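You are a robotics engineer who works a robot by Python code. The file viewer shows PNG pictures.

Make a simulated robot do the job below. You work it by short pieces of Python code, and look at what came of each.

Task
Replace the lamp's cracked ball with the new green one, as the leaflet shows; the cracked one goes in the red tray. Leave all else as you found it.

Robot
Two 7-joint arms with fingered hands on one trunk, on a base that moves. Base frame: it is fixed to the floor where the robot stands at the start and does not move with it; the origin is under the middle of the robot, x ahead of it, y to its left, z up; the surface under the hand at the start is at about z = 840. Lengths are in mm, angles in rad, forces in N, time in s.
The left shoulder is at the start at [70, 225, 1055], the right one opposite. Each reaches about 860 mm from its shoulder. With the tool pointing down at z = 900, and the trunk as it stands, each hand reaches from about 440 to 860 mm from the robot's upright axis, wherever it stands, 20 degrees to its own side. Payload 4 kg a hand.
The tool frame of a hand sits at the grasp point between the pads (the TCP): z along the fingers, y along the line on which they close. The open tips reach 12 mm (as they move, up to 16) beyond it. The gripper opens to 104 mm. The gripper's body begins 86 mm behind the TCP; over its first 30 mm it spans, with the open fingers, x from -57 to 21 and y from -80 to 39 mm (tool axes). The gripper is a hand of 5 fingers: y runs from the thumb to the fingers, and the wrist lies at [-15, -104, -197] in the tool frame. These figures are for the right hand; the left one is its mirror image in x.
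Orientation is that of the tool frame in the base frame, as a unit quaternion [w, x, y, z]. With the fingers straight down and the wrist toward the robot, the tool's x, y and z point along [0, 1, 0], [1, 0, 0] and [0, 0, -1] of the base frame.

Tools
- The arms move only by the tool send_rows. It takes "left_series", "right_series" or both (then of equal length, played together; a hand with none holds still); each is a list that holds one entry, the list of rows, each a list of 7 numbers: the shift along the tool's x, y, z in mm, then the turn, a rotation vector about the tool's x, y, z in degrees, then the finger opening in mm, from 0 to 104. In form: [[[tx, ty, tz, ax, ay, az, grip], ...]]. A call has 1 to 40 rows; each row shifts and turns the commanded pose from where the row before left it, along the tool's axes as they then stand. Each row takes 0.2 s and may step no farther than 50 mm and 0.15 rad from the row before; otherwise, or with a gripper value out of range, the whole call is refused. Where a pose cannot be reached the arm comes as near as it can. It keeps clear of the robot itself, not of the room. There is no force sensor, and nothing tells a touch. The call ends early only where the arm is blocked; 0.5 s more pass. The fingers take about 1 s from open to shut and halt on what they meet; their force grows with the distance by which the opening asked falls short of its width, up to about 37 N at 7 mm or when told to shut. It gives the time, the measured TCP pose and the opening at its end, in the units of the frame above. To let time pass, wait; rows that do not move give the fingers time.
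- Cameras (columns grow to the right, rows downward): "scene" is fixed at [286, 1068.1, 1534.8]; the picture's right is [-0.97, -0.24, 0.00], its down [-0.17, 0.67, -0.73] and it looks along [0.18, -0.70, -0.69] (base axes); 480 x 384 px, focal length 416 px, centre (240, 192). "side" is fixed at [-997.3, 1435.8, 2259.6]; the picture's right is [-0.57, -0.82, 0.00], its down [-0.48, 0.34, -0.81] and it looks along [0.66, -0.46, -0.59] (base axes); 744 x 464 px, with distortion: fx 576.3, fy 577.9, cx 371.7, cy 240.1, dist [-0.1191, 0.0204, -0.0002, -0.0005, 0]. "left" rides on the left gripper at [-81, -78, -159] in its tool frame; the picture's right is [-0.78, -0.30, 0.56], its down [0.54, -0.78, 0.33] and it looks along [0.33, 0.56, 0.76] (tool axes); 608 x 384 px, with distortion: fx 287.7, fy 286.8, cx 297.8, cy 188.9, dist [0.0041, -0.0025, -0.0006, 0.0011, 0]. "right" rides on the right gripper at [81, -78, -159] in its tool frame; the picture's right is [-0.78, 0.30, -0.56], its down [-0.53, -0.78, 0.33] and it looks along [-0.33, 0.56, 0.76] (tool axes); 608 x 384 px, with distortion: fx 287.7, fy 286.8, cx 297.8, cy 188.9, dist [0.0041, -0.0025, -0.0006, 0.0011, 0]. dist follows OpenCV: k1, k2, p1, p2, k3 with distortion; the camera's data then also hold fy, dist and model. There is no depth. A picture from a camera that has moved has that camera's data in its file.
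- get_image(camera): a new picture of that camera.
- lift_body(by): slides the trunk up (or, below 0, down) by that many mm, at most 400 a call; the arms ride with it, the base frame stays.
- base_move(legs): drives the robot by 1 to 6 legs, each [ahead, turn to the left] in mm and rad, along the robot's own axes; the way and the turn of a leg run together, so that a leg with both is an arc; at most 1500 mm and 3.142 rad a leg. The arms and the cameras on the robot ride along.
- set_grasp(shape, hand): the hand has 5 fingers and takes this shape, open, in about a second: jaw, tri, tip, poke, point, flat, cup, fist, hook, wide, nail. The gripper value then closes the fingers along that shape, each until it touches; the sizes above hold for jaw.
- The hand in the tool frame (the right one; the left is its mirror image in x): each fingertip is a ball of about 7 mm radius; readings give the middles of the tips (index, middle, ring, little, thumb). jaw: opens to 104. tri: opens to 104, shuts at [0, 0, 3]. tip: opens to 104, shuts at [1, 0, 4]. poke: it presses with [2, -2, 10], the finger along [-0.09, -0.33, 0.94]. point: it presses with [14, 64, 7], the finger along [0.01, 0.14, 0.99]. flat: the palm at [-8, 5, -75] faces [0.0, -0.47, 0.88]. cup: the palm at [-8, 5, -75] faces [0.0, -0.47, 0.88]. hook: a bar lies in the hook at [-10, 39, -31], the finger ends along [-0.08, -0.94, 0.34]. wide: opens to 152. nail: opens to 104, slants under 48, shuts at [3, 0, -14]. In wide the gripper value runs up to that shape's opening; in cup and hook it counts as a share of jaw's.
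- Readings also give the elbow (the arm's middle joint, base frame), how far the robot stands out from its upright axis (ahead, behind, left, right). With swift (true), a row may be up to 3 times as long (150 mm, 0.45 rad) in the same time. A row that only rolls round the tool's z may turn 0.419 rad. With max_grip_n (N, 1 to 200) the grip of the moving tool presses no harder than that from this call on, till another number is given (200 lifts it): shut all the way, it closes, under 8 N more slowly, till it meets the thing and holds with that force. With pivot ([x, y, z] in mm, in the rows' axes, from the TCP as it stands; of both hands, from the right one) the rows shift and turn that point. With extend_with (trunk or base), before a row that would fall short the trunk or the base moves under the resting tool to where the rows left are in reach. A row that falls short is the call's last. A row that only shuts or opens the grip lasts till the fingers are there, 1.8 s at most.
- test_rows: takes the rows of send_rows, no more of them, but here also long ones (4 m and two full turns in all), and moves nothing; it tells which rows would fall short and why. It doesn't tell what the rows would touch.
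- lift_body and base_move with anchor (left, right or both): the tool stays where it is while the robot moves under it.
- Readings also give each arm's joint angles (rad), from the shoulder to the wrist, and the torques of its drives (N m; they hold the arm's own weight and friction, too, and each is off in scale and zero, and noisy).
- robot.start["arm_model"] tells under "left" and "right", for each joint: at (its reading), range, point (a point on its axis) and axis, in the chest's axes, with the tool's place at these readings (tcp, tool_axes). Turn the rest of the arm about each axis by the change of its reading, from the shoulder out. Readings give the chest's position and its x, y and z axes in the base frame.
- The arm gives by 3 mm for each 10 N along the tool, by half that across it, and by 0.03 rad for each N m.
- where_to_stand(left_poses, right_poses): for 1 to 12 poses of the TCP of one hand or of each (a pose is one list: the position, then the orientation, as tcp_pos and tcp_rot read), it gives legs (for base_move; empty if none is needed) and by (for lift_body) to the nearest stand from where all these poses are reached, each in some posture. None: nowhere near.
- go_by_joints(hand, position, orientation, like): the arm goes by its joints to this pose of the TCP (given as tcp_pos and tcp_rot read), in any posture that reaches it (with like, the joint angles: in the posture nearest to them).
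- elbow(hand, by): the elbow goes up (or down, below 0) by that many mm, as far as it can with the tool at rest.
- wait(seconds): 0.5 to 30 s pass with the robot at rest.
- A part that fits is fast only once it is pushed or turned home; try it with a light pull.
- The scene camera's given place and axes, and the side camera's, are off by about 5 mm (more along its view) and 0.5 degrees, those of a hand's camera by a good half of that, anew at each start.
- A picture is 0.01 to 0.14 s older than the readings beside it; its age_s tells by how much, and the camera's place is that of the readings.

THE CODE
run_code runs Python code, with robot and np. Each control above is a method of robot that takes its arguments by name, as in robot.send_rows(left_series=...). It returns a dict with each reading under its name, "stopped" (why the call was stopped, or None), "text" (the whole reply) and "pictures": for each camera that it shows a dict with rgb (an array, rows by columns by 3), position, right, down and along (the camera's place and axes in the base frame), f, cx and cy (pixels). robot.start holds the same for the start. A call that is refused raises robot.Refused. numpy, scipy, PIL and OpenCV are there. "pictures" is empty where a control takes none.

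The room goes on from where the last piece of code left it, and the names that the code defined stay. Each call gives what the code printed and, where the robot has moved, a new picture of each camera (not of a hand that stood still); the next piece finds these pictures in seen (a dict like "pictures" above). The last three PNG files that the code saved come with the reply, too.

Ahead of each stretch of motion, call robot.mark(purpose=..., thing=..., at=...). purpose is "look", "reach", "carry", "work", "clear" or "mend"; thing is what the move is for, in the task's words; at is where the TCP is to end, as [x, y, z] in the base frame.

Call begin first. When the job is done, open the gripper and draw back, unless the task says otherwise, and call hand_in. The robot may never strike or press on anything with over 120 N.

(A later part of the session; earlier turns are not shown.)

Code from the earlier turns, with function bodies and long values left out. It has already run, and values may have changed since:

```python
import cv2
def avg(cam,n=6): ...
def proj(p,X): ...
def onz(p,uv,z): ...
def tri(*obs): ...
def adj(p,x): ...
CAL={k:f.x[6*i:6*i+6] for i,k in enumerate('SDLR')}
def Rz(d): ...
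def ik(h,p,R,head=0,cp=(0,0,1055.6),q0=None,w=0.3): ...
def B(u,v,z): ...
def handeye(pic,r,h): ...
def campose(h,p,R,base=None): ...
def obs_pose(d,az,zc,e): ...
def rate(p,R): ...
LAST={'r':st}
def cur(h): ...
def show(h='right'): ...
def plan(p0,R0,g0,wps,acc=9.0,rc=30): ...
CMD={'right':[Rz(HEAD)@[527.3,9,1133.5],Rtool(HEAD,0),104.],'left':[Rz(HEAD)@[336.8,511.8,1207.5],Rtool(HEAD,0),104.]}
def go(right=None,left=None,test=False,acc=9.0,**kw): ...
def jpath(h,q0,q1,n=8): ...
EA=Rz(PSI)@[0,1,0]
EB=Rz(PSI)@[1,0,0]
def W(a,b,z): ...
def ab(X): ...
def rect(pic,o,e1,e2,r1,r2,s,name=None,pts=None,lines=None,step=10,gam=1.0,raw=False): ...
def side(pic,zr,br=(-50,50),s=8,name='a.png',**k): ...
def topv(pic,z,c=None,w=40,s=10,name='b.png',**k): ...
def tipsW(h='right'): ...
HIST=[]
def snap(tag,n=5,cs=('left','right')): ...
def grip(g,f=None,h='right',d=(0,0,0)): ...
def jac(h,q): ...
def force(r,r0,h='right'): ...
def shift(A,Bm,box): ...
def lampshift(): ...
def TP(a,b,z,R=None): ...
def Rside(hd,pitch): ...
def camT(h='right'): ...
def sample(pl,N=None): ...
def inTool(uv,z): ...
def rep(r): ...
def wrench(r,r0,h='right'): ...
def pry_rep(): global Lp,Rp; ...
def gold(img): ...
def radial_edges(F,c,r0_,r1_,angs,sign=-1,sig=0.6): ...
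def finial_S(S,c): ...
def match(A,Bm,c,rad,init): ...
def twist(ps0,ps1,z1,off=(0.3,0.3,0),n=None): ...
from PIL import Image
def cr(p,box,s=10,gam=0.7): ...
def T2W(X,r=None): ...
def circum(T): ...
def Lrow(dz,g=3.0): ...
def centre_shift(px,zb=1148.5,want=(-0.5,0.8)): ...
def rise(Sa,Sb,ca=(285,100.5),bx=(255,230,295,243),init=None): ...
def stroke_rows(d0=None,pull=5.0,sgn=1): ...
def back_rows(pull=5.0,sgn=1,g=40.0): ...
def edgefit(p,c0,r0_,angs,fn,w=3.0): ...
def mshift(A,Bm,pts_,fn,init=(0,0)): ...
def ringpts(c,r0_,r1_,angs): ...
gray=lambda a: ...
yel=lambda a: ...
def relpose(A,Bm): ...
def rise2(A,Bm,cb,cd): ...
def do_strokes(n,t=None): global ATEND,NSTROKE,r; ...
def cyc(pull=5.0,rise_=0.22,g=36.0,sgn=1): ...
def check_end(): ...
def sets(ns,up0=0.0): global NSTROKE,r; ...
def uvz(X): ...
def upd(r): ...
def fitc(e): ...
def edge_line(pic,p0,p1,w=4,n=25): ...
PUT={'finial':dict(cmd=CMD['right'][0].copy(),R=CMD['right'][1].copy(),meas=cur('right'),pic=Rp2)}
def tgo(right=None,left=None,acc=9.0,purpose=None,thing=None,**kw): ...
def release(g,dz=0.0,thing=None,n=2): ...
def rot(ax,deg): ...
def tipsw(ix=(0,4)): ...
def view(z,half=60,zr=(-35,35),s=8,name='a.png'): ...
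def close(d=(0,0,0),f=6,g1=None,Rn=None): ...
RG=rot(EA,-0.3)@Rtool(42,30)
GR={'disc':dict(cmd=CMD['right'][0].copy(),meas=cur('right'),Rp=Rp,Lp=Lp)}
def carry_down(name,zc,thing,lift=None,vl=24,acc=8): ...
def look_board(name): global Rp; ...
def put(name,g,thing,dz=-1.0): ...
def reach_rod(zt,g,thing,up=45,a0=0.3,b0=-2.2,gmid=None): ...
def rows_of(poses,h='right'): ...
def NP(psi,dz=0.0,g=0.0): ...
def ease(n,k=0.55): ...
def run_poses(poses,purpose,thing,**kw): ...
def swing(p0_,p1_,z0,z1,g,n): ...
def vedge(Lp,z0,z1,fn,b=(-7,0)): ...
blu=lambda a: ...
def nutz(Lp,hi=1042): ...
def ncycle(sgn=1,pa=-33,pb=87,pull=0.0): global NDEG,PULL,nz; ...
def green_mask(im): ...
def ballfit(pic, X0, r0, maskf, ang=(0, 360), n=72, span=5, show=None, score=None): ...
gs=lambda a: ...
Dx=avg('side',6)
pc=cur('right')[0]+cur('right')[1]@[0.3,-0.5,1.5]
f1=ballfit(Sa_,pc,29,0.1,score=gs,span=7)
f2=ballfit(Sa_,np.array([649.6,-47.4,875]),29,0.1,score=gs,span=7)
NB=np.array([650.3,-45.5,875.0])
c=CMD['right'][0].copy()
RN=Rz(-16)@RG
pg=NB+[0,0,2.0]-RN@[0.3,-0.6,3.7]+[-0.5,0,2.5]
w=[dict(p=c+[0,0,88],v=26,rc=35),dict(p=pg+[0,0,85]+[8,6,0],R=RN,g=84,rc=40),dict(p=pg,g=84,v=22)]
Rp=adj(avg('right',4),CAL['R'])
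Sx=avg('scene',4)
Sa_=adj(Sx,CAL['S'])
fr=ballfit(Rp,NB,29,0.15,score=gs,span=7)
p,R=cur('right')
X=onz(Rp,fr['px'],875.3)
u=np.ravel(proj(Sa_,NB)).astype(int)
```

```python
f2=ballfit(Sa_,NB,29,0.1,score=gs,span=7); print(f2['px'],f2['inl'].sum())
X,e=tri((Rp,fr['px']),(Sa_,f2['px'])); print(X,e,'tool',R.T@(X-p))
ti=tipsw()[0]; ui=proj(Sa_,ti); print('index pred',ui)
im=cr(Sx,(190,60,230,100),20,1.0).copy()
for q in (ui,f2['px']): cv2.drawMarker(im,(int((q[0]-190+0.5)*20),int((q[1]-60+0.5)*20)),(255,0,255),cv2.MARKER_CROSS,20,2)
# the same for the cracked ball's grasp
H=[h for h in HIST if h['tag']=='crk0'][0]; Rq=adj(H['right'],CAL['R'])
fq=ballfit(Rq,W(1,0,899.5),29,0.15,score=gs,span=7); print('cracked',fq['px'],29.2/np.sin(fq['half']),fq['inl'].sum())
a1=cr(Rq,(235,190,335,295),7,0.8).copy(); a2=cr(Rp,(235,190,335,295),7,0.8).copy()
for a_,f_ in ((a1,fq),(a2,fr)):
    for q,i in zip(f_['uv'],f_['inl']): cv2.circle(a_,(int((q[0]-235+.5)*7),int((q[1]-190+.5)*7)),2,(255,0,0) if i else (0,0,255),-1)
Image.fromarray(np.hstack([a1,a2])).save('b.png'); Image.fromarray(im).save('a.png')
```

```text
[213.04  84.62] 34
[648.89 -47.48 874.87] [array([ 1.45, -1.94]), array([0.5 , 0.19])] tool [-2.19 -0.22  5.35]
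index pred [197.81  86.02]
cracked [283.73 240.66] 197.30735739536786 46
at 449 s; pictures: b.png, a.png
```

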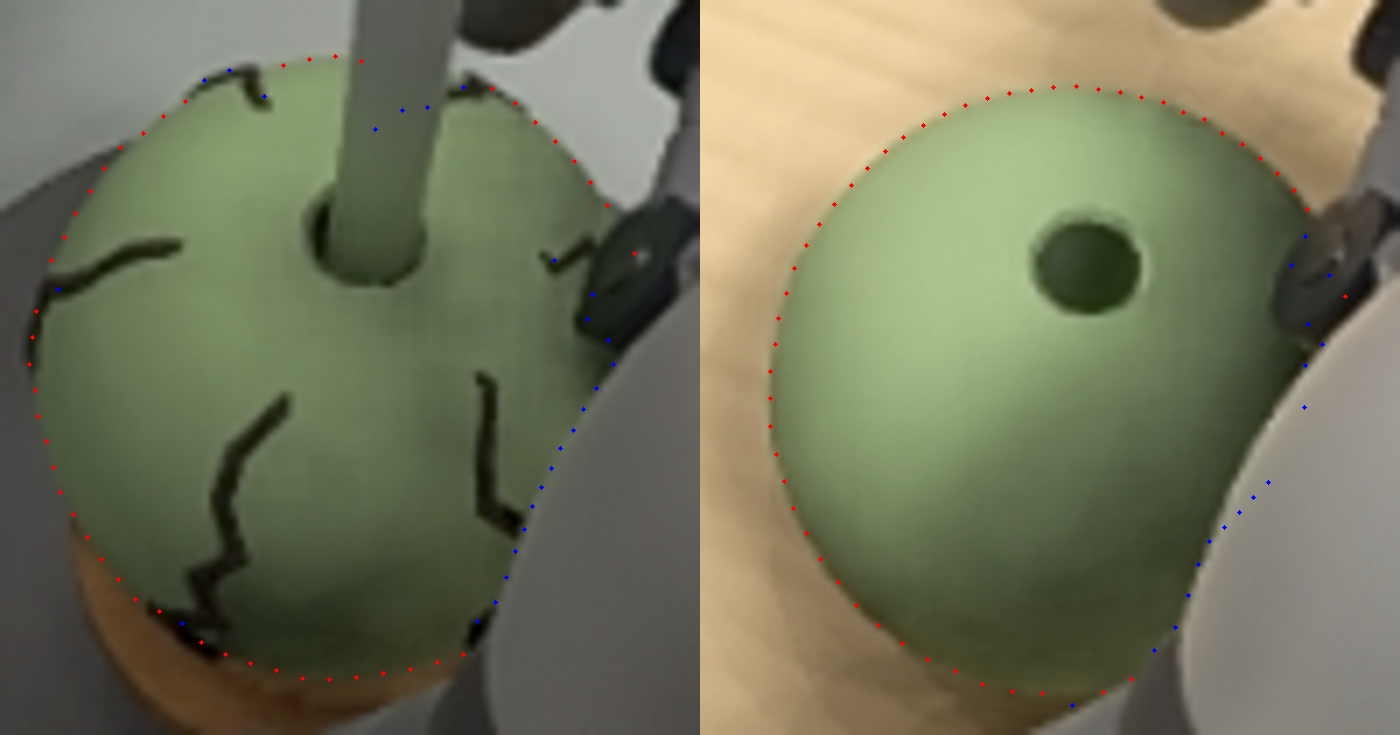

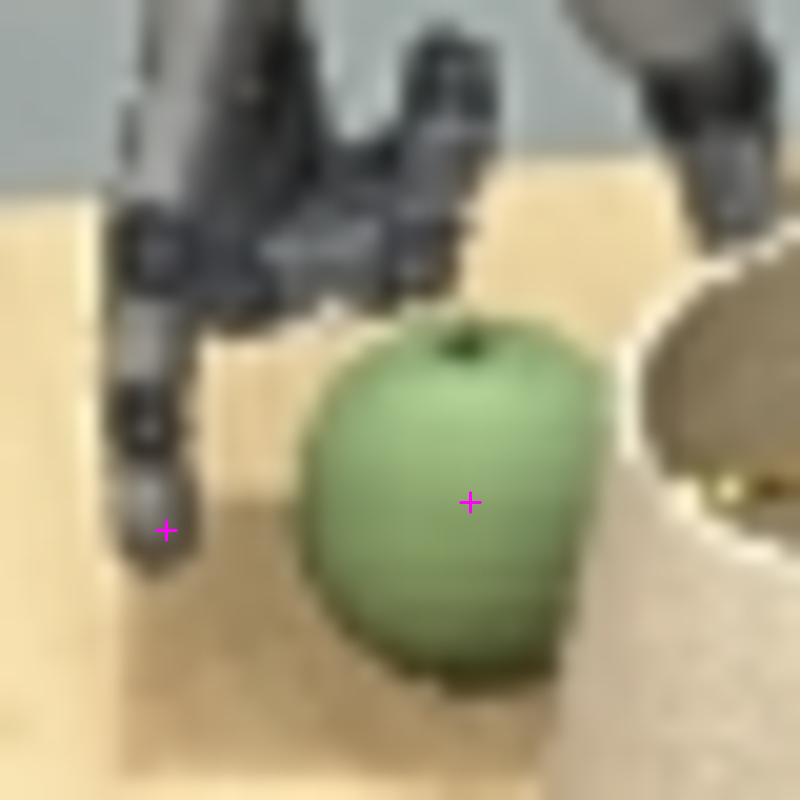

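```python
X=onz(Rp,fr['px'],874.3); ea=Rz(-16)@EA; eb=Rz(-16)@EB
pq,Rq_=H['r']['right_tcp_pos'],None
off_ref=np.array([0.12,-0.5])-ab(pq)[:2]; off=np.array([(X-p)@ea,(X-p)@eb]); print(off_ref,off)
d=(off-off_ref); D=d[0]*ea+d[1]*eb+[0,0,-1.3]; print(d,D)
robot.mark(purpose="reach",thing="new green ball",at=[float(x) for x in CMD['right'][0]+D])
r=close(D,f=7,g1=70)
Rp=adj(avg('right',4),CAL['R']); fr=ballfit(Rp,NB,29,0.15,score=gs,span=7); print(fr['px'],29.2/np.sin(fr['half']),r['right_fingertips'],cur('right')[0]-CMD['right'][0])
Image.fromarray(np.hstack([cr(GR['crk']['Rp'],(220,170,360,330),5,0.8),cr(Rp,(220,170,360,330),5,0.8)])).save('a.png'); Rp_new0=Rp
```

```text
[ 2.61 -0.28] [ 1.29 -1.61]
[-1.32 -1.34] [-0.63 -1.77 -1.3 ]
closed t 451.2 open 52.8 [[-0.5, 32.3, 4.5], [0.4, -35.4, 2.3]] tcp [-545.47 -116.92  880.4 ]
[285.15 240.34] 211.47899703820002 [[-0.5, 32.3, 4.5], [-8.0, -2.7, -52.3], [-25.2, -7.1, -59.3], [-35.9, -8.8, -65.6], [0.4, -35.4, 2.3]] [-0.92 -1.49 -0.86]
at 451 s; pictures: scene, right, side, a.png
```

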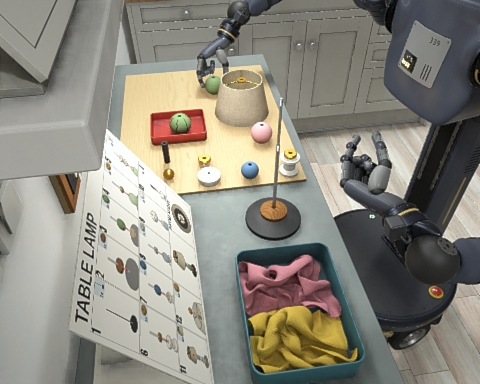

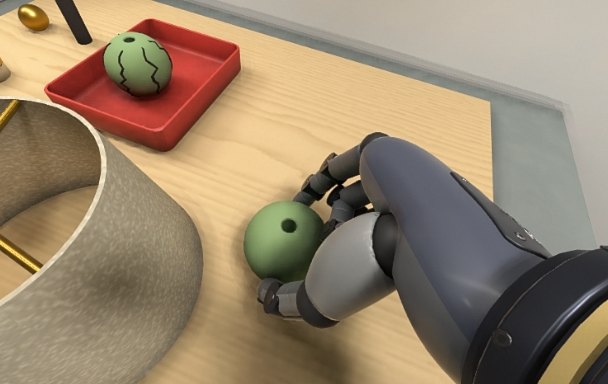

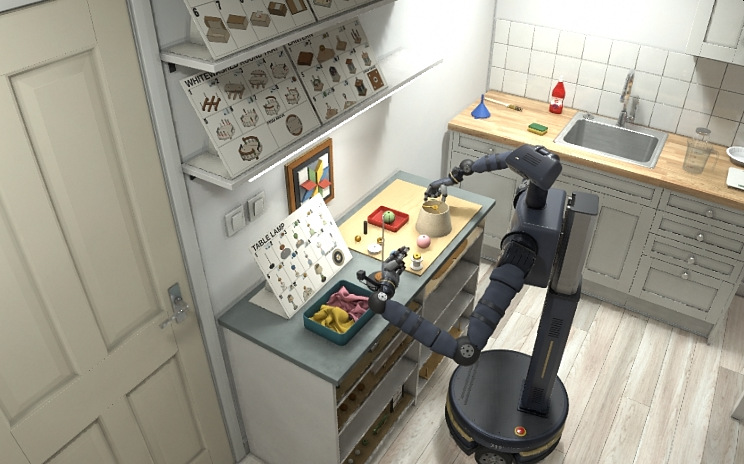

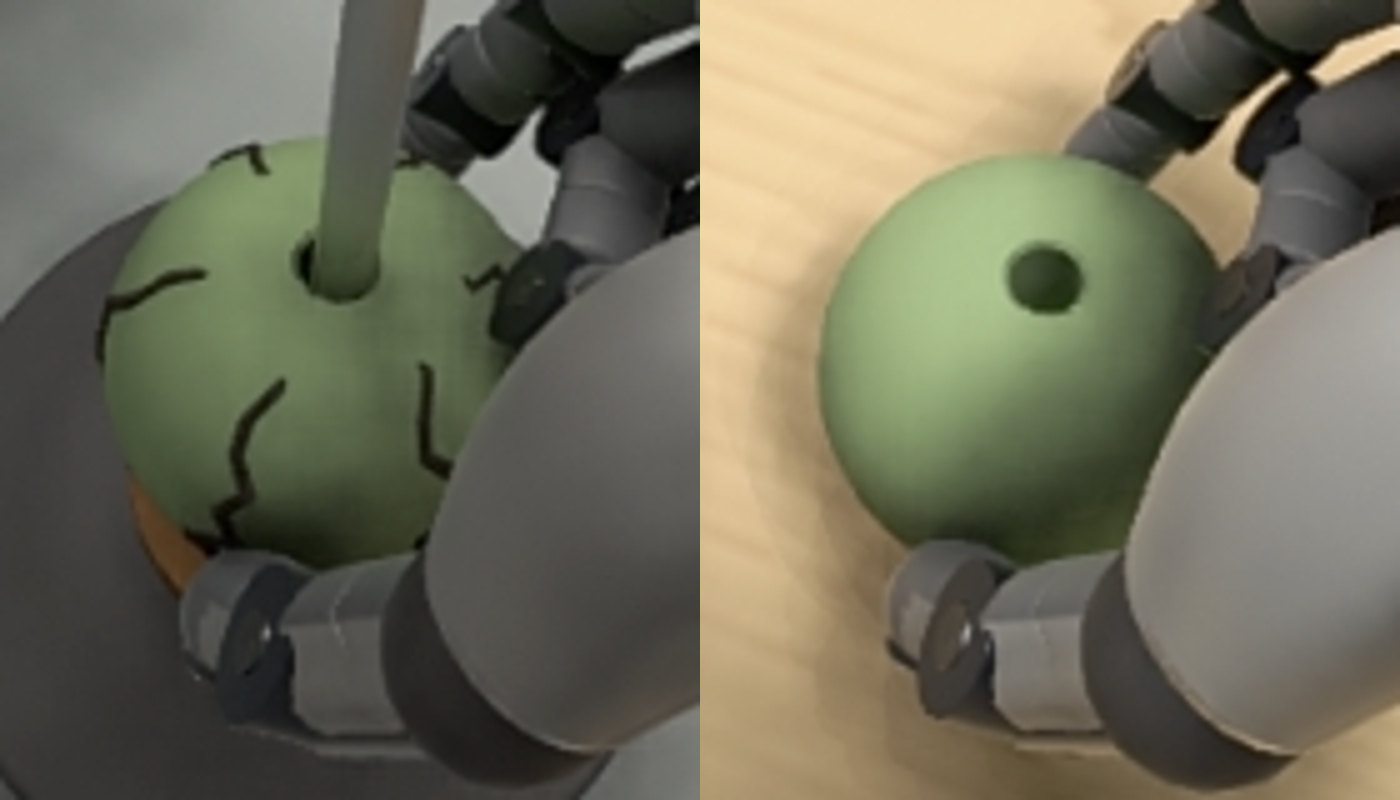

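```python
c=CMD['right'][0].copy()
r=tgo(right=[dict(p=c+[0,0,25],v=14)],acc=6,purpose="carry",thing="new green ball")
Rp=adj(avg('right',4),CAL['R']); fr=ballfit(Rp,cur('right')[0]+[0,0,-6],29,0.15,score=gs,span=6); print(fr['px'],29.2/np.sin(fr['half']),r['right_fingertips'],cur('right')[0]-CMD['right'][0])
Image.fromarray(np.hstack([cr(Rp_new0,(220,170,360,330),5,0.8),cr(Rp,(220,170,360,330),5,0.8)])).save('a.png'); Rp_new1=Rp
```

```text
right N 4 t 452.4 cmd [650.62 -48.91 906.26] meas-cmd [-0.52 -1.39 -1.16] rot mrad [-2.45  1.5  -1.17] open 52.2
[286.12 242.04] 204.3694432209839 [[-0.5, 32.3, 4.5], [-8.4, -3.0, -58.9], [-25.2, -4.8, -65.9], [-36.6, -5.0, -70.6], [0.4, -35.4, 2.3]] [-0.52 -1.39 -1.16]
at 452 s; pictures: scene, right, side, a.png
```

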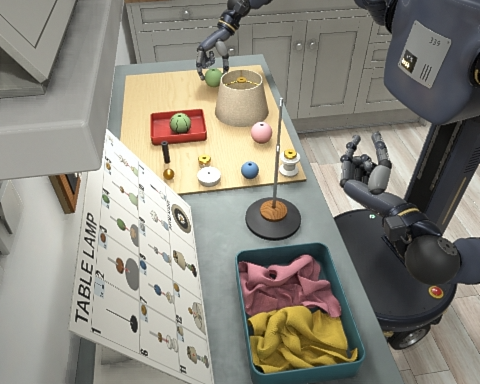

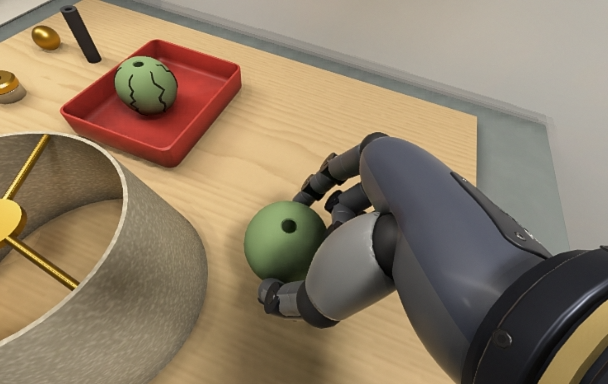

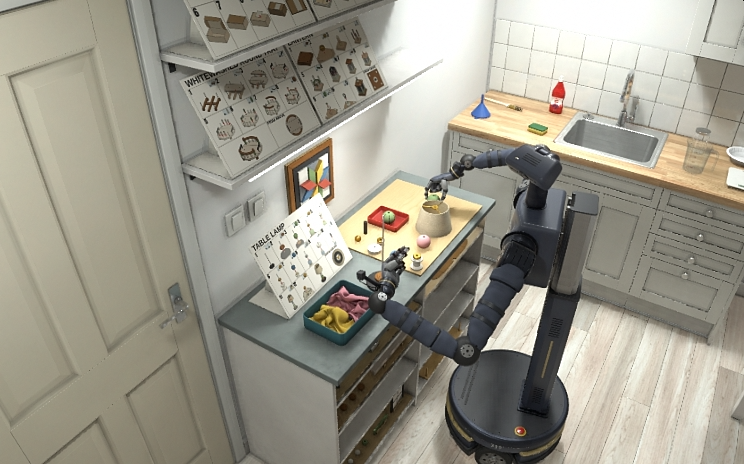

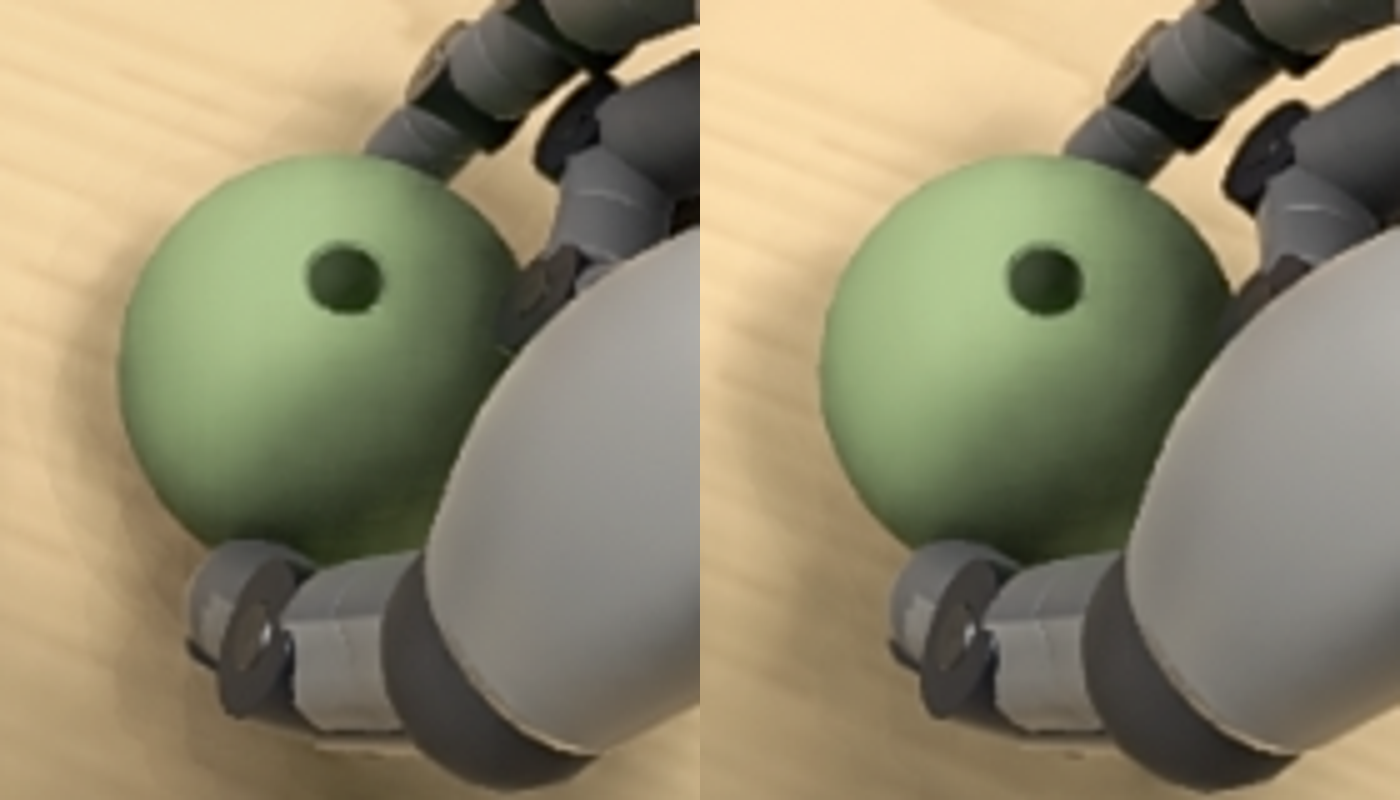

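```python
def to_rod(zc,thing,a=-1.6,b=-1.7,rise=110,R=None,over=20,v0=26):
    c=CMD['right'][0].copy(); pe=W(a,b,zc); d=(c-pe)*[1,1,0]; L_=np.linalg.norm(d)
    w=[dict(p=c+[0,0,rise],v=v0,rc=45),dict(p=pe+d*min(0.5,95/L_)+[0,0,over+4],R=RG if R is None else R,rc=50),dict(p=pe+[0,0,over],v=26,rc=14),dict(p=pe,v=10)]
    return tgo(right=w,acc=8,purpose="carry",thing=thing)
r=to_rod(1195,'new green ball',a=-1.2,b=-1.7)
Lp,Rp=snap('new_up',5); view(1170,half=70,zr=(-45,55),s=7); print(r['right_fingertips'])
```

```text
right N 26 t 457.9 cmd [ 371.14  431.17 1195.  ] meas-cmd [ 2.46  0.53 -0.8 ] rot mrad [ 2.04  1.31 -6.71] open 51.9
tips abz [array([  -0.84,   32.82, 1190.24]), array([  -0.91,  -32.79, 1191.54])]
[[-0.5, 32.3, 4.5], [-8.4, -3.0, -58.9], [-25.2, -4.8, -65.9], [-36.6, -5.0, -70.6], [-0.1, -33.3, 2.8]]
at 458 s; pictures: scene, right, side, a.png
```

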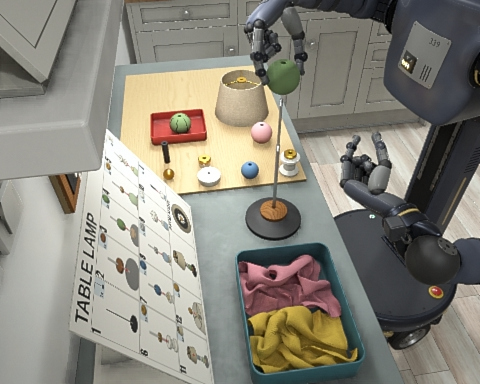

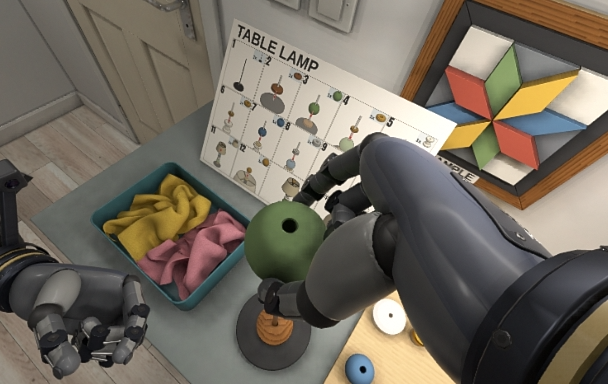

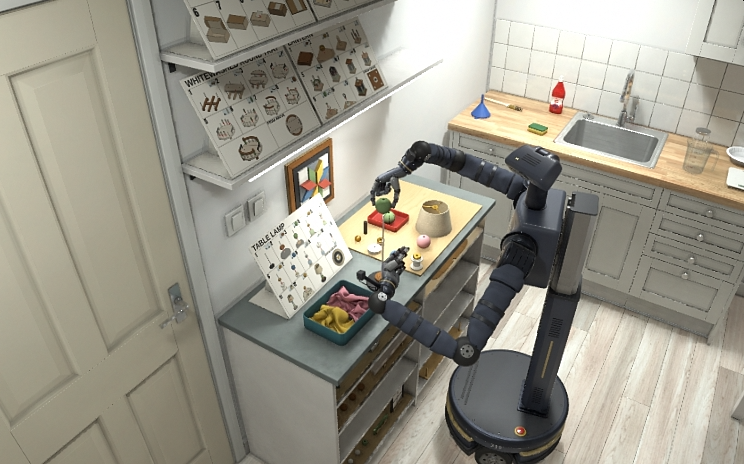

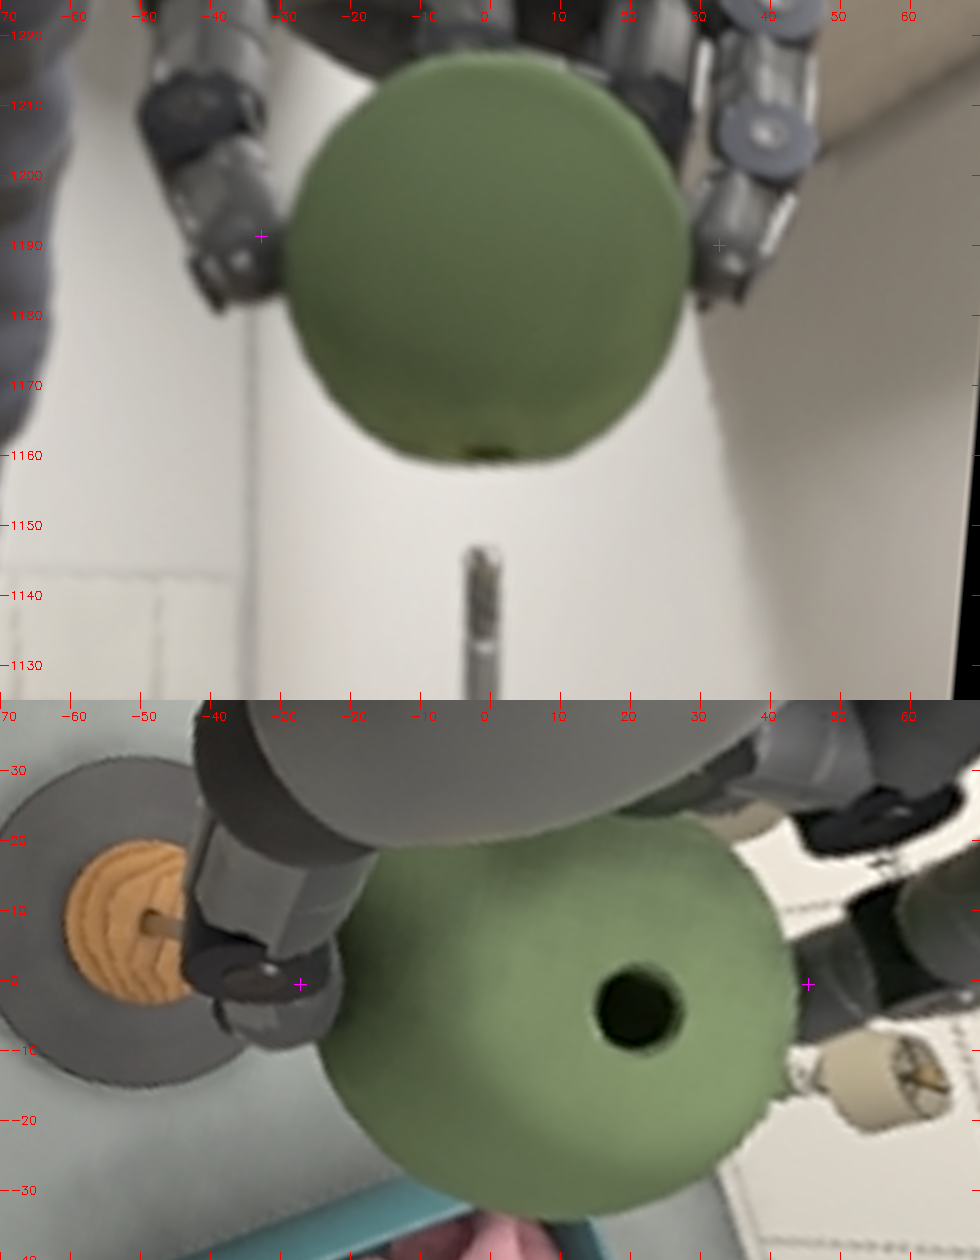

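```python
def darkc(pic,uv0,rad=12,frac=0.5):
    im=pic['rgb'].astype(float).sum(-1); x0,y0=np.round(uv0).astype(int); sub=im[y0-rad:y0+rad+1,x0-rad:x0+rad+1]
    big=cv2.resize(sub,None,fx=6,fy=6,interpolation=cv2.INTER_CUBIC); lo=np.percentile(big,3); hi=np.percentile(big,70)
    m=(big<lo+(hi-lo)*frac).astype(np.uint8); n,lab,st,ce=cv2.connectedComponentsWithStats(m)
    j=1+np.argmin([np.hypot(*(ce[k]-big.shape[0]/2))-0.3*np.sqrt(st[k,4]) for k in range(1,n)])
    return (ce[j]+0.5)/6-0.5+[x0-rad,y0-rad],2*np.sqrt(st[j,4]/np.pi)/6
for nm,(L_,R_),zc in (('cracked',(GR['crk']['up']['Lp'],GR['crk']['up']['Rp']),1196.3),('new',(Lp,Rp),1188.0)):
    fr=ballfit(R_,W(0,0,zc),29,0.15,score=gs,span=5); fl=ballfit(L_,W(0,-1,zc),29,0.15,score=gs,span=5)
    h,dh=darkc(R_,proj(R_,W(0,0,zc+27.5)))
    print(nm,'left centre',ab(tri((R_,fr['px']),(L_,fl['px']))[0]),'right centre',ab(onz(R_,fr['px'],zc+2)),'top hole',ab(onz(R_,h,zc+2+27.3)),dh)
```

```text
cracked left centre [   0.81   -1.54 1195.48] right centre [   0.52   -3.   1198.3 ] top hole [  -0.49   -4.25 1225.6 ] 15.393635905180632
new left centre [   0.64   -0.51 1187.34] right centre [   0.4    -1.88 1190.  ] top hole [  -0.03   -2.79 1217.3 ] 14.88315534484495
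at 458 s; pictures: none, as the robot has not moved
```

```python
c=CMD['right'][0].copy(); p1=c+0.3*EA-0.8*EB; r0=LAST['r']
r=tgo(right=[dict(p=p1+[0,0,-7],v=7,rc=0),dict(p=p1+[0,0,-28],v=6)],acc=4,purpose="carry",thing="new green ball")
print('force',force(r,r0))
Lp,Rp=snap('new_in',4); view(1160,half=70,zr=(-45,45),s=7); print(r['right_fingertips'])
```

```text
right N 6 t 459.7 cmd [ 370.34  430.86 1167.  ] meas-cmd [ 0.96 -0.76 -0.3 ] rot mrad [ 2.04  1.31 -6.71] open 51.9
force [-0.17 -0.48  0.01]
tips abz [array([  -0.49,   30.04, 1162.74]), array([  -0.56,  -35.57, 1164.04])]
[[-0.5, 32.3, 4.5], [-8.4, -3.0, -58.9], [-25.2, -4.8, -65.9], [-36.6, -5.0, -70.6], [-0.1, -33.3, 2.8]]
at 460 s; pictures: scene, right, side, a.png
```

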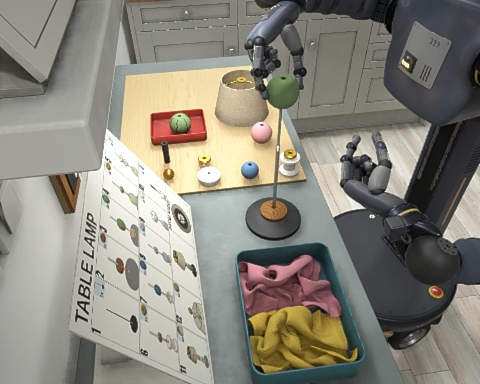

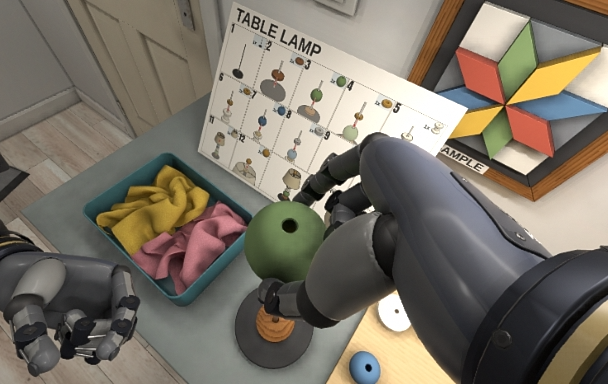

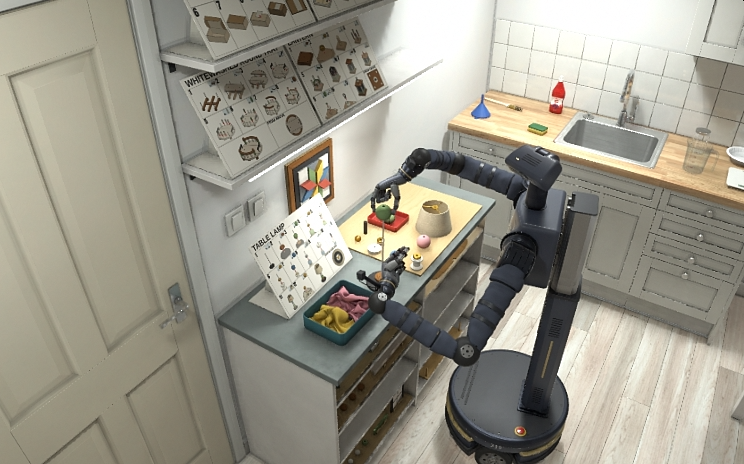

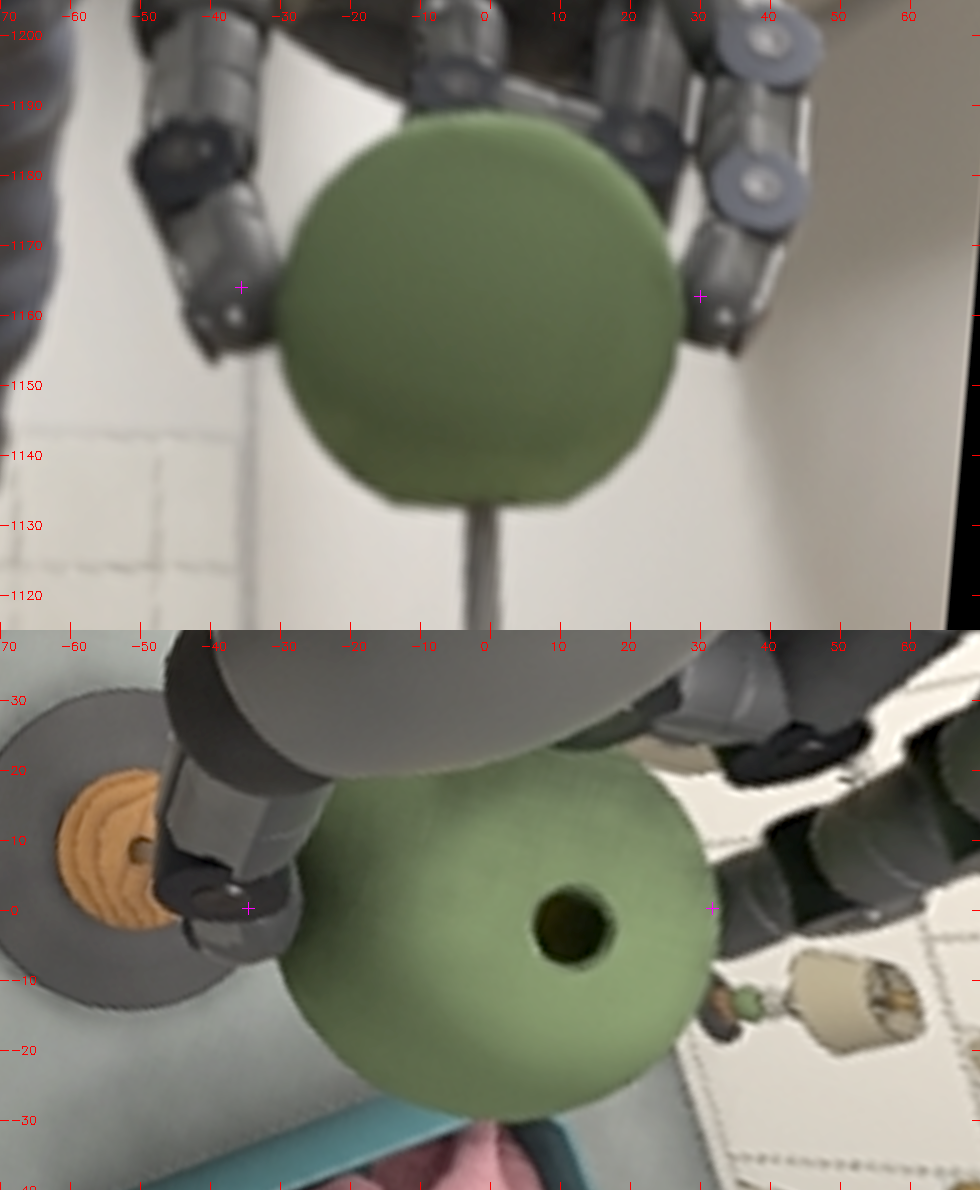

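```python
c=CMD['right'][0].copy(); r0=LAST['r']; xy=c[:2]+0.2*EB[:2]
r=tgo(right=[dict(p=[*xy,1090],v=18,rc=0),dict(p=[*xy,1062],v=11,rc=0),dict(p=[*xy,917],v=28,rc=0),dict(p=[*xy,906.0],v=6)],acc=6,purpose="carry",thing="new green ball")
print('force',force(r,r0))
Lp,Rp=snap('new_dn',4); view(899.5,half=70,zr=(-45,45),s=7); print(r['right_fingertips'])
```

```text
right N 19 t 464.0 cmd [370.49 430.99 906.  ] meas-cmd [ 2.11 -0.59  4.4 ] rot mrad [ 7.86  2.37 -2.9 ] open 51.8
force [-1.09 -3.95 -3.32]
tips abz [array([  0.35,  32.1 , 907.81]), array([ -0.36, -35.1 , 907.39])]
[[1.3, 33.2, 4.1], [-8.4, -3.0, -58.9], [-25.2, -4.8, -65.9], [-36.6, -5.0, -70.6], [0.6, -34.0, 3.5]]
at 464 s; pictures: scene, right, side, a.png
```

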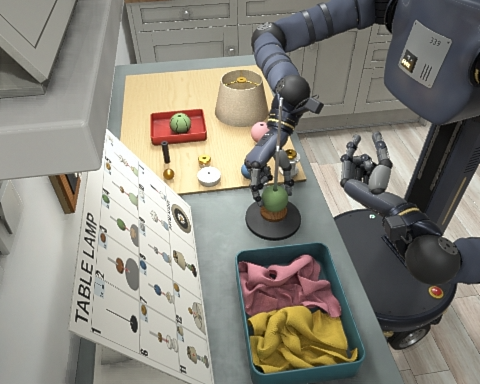

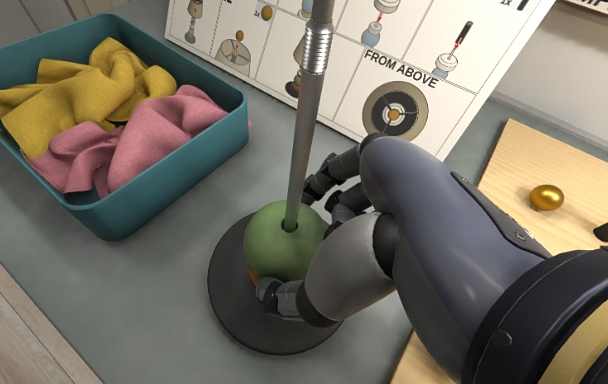

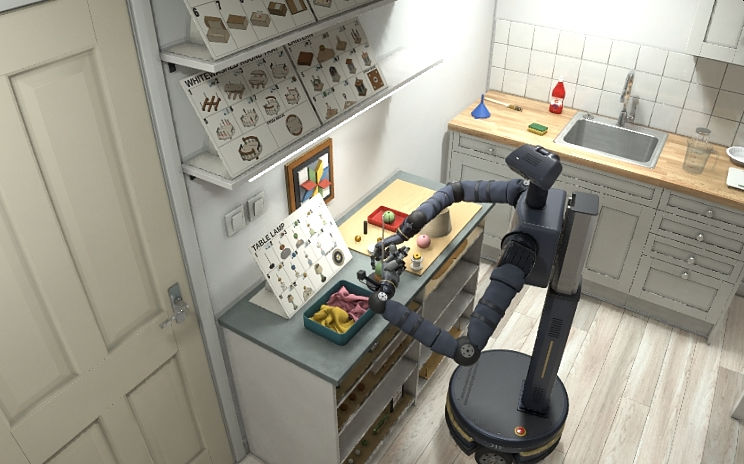

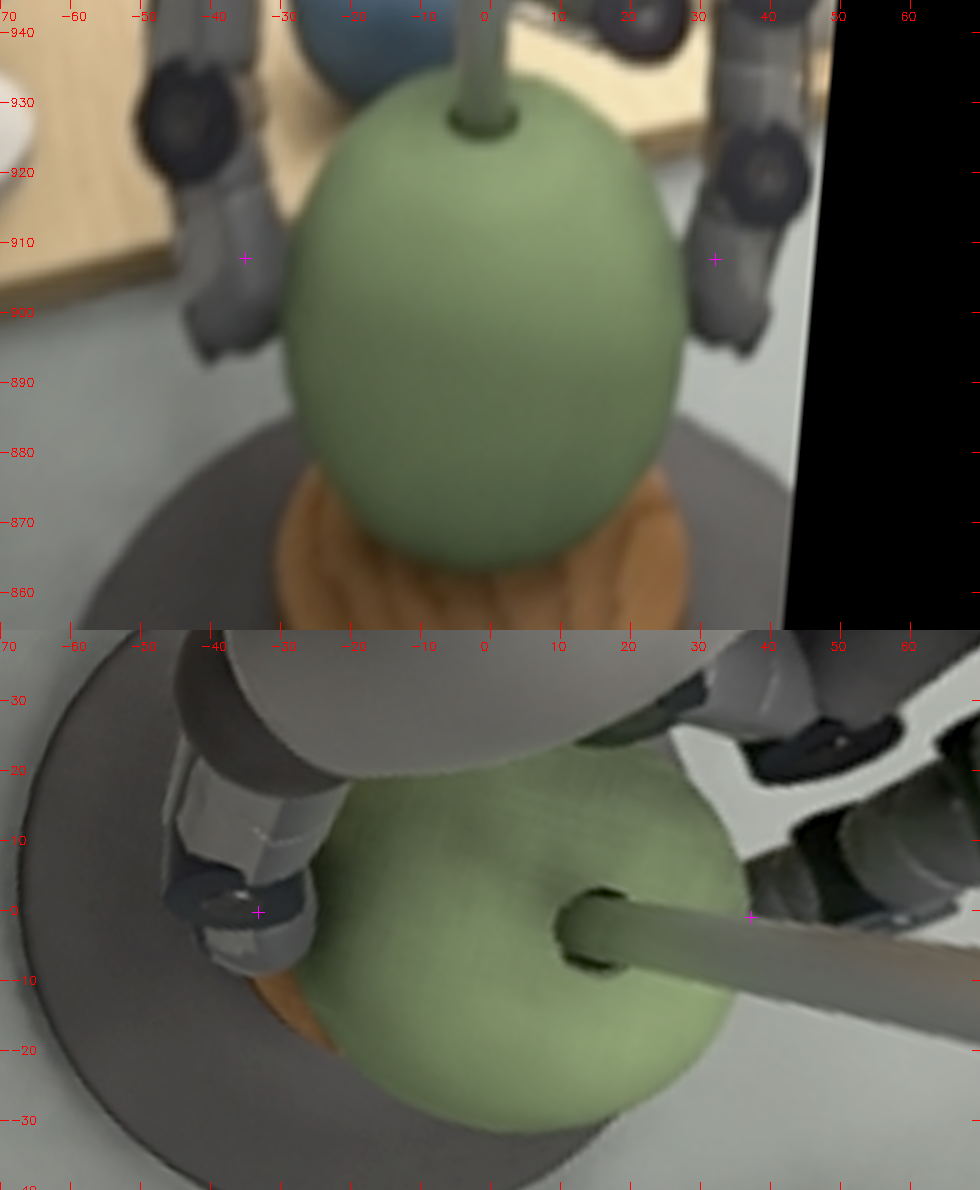

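```python
def to_board(name,g,thing,dz=0.0,d=(0,0,0),hi=70,back=55,up=18):
    c=CMD['right'][0].copy(); g0=CMD['right'][2]; pe=PUT[name]['cmd']+np.array(d,float)+[0,0,dz]
    p1=c-back*EA+[0,0,up]
    w=[dict(p=p1,g=g0,v=26,rc=30),dict(p=[pe[0],pe[1],max(pe[2]+hi,min(p1[2]-40,pe[2]+110))],R=PUT[name]['R'],g=g,rc=45),dict(p=pe,g=g,v=22)]
    return tgo(right=w,purpose="reach",thing=thing)
def cmp_put(name,box=(225,175,355,325),s=5,n=4):
    global Rp
    Rp=adj(avg('right',n),CAL['R']); Image.fromarray(np.hstack([cr(PUT[name]['pic'],box,s,0.9),cr(Rp,box,s,0.9)])).save('a.png')
    print('meas now - at release (a,b,z)',ab(cur('right')[0])-ab(PUT[name]['meas'][0]))
release(76,dz=2.0,thing='new green ball')
r=to_board('ring4',46,'lower brass ring',dz=0.8,d=1.0*EB,up=30)
cmp_put('ring4')
```

```text
right N 14 t 468.3 cmd [575.58 295.45 869.3 ] meas-cmd [ 0.02 -0.95  0.  ] rot mrad [ 3.29  2.86 -4.73] open 45.8
meas now - at release (a,b,z) [0.6  0.68 2.1 ]
at 468 s; pictures: scene, right, side, a.png
```

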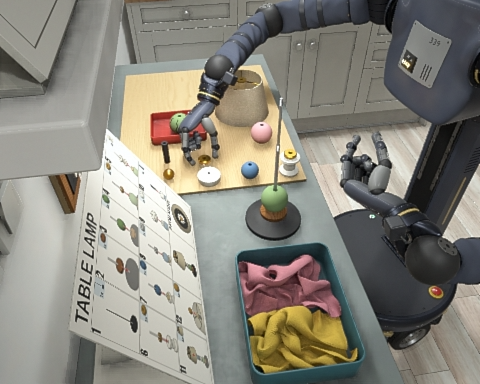

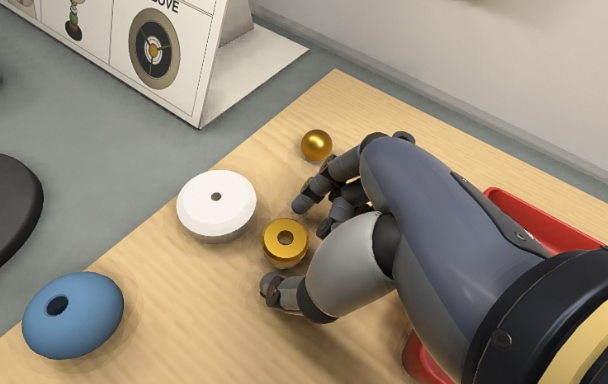

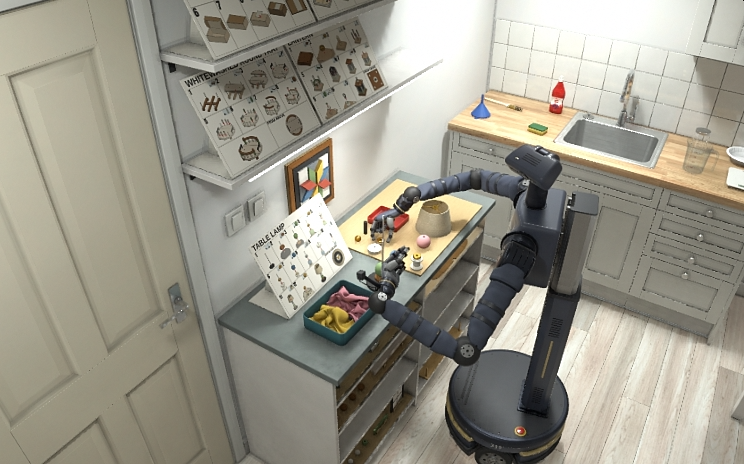

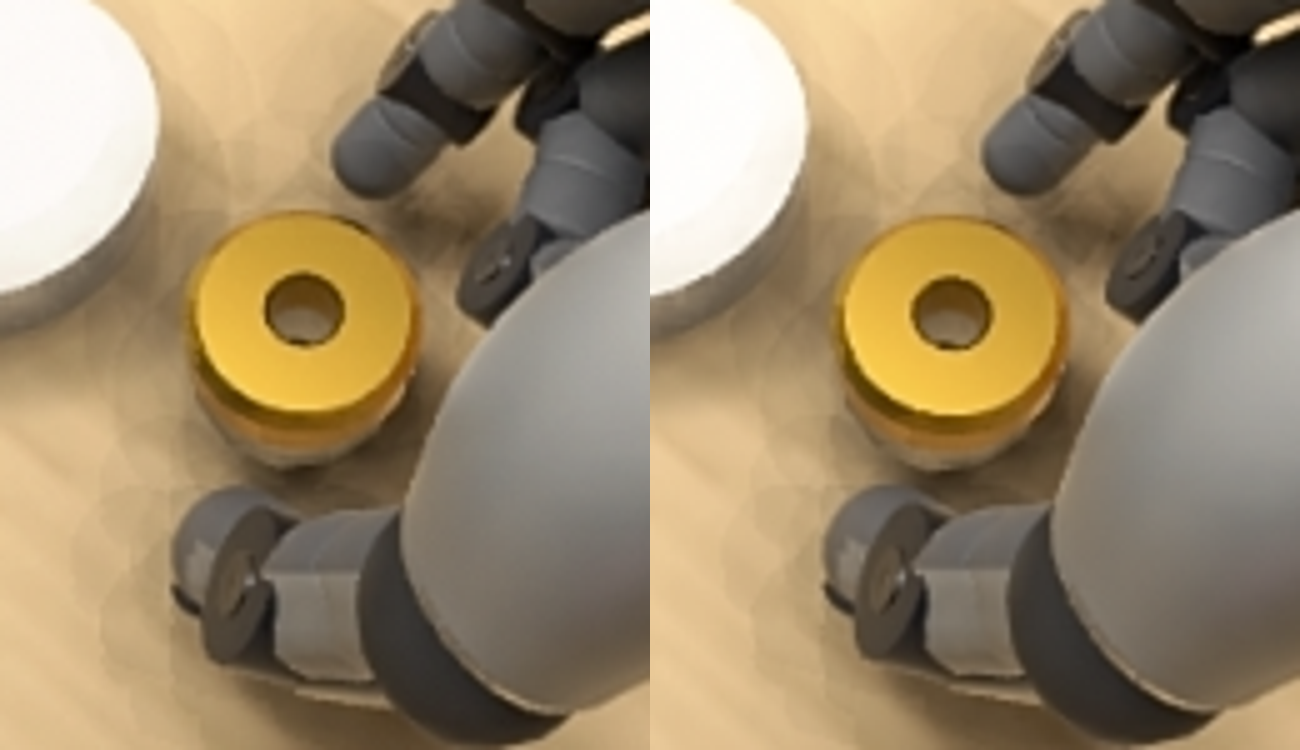

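```python
D=np.array([0,0,-0.4]); robot.mark(purpose="reach",thing="lower brass ring",at=[float(x) for x in CMD['right'][0]+D])
r=close((0,0,0),f=8)
def cmp_gr(name,box=(225,175,355,325),s=5,n=4,key='up'):
    global Rp
    Rp=adj(avg('right',n),CAL['R']); ref=GR[name][key]['Rp'] if key else GR[name]['Rp']; Image.fromarray(np.hstack([cr(ref,box,s,0.9),cr(Rp,box,s,0.9)])).save('a.png')
cmp_gr('ring4')
```

```text
closed t 469.6 open 28.7 [[-0.5, 21.9, 3.4], [0.3, -19.6, 3.2]] tcp [-239.64   59.01  869.8 ]
at 470 s; pictures: scene, right, side, a.png
```

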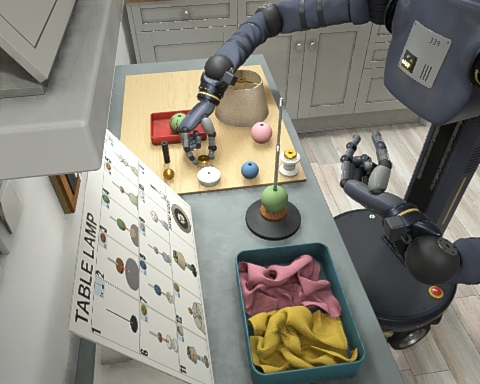

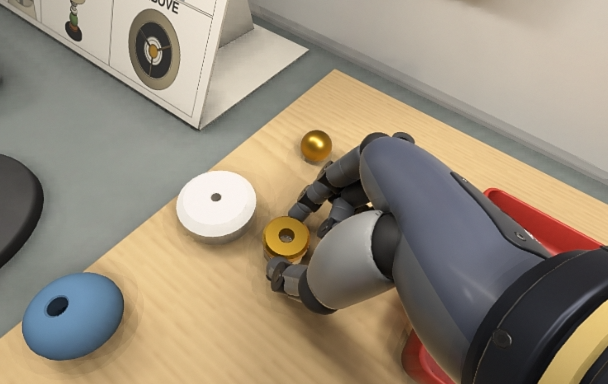

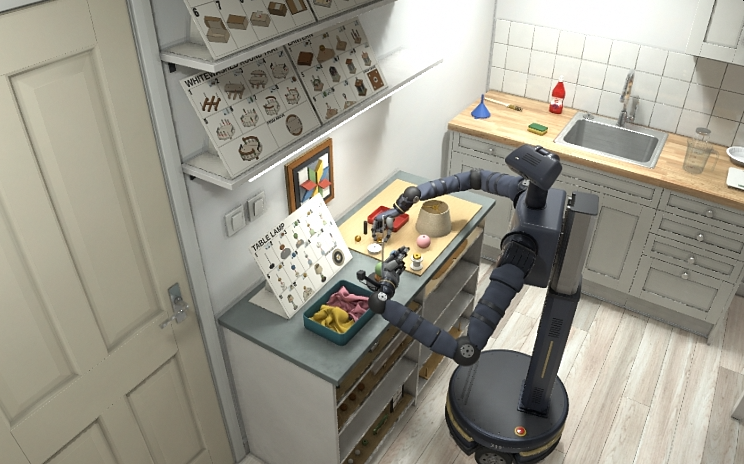

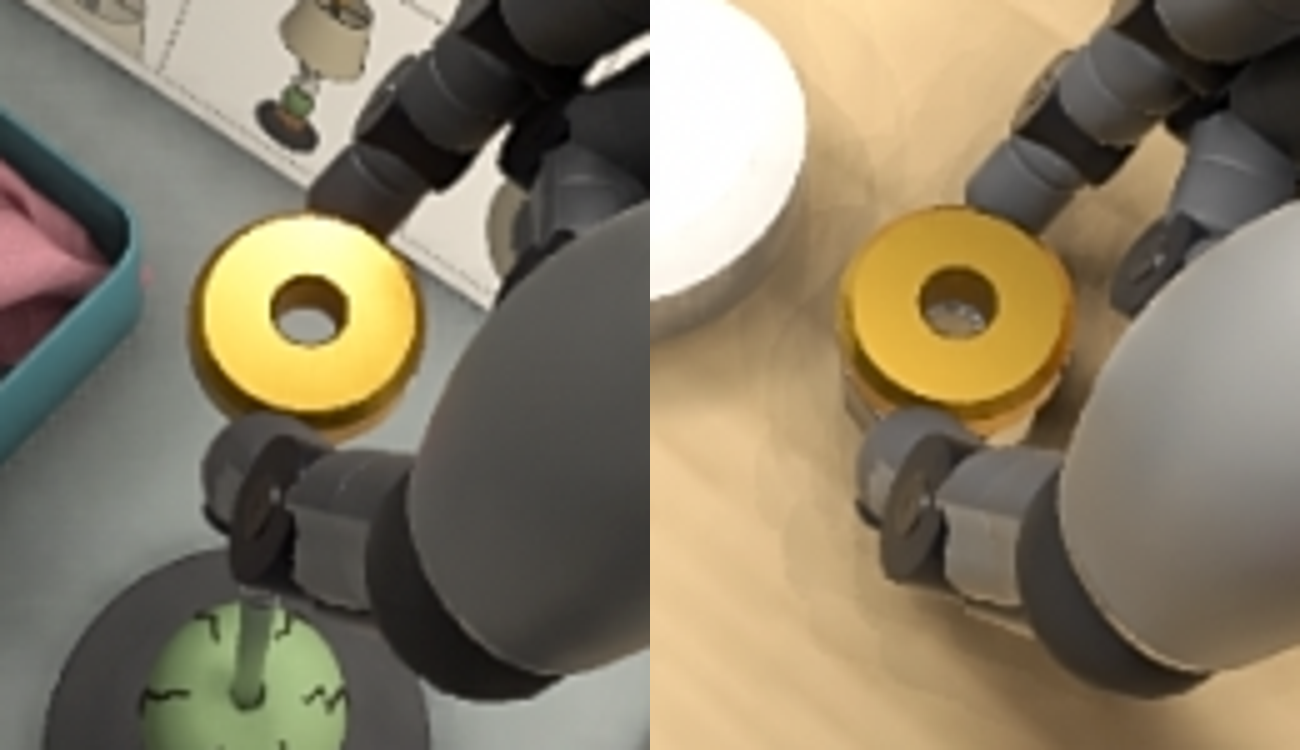

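```python
r=to_rod(1169,'lower brass ring',a=-2.4,b=-2.8,rise=70,v0=22)
Lp,Rp=snap('r4_up',5)
def view2(name,z,half=35,zr=(-25,25),s=10,zt=None):
    o=[]
    for L_,R_ in ((GR[name]['up']['Lp'],GR[name]['up']['Rp']),(Lp,Rp)):
        o.append(np.vstack([side(L_,(z+zr[0],z+zr[1]),(-half,half),s,None,gam=0.75),rect(R_,W(0,0,z if zt is None else zt),EB,-EA,(-half,half),(-28,28),s,None,gam=0.75)]))
    Image.fromarray(np.hstack(o)).save('a.png'); print('ref meas',ab(GR[name]['up']['meas'][0]),'now',ab(cur('right')[0]),LAST['r']['right_fingertips'][::4])
view2('ring4',1158,zt=1170)
```

```text
right N 20 t 473.9 cmd [ 371.13  429.54 1169.  ] meas-cmd [ 3.07 -0.44 -0.5 ] rot mrad [ 3.29  2.86 -4.73] open 28.2
ref meas [  -4.1     1.56 1172.  ] now [  -4.79   -0.81 1168.5 ] [[0.6, 21.0, 3.7], [1.1, -19.7, 2.7]]
at 474 s; pictures: scene, right, side, a.png
```

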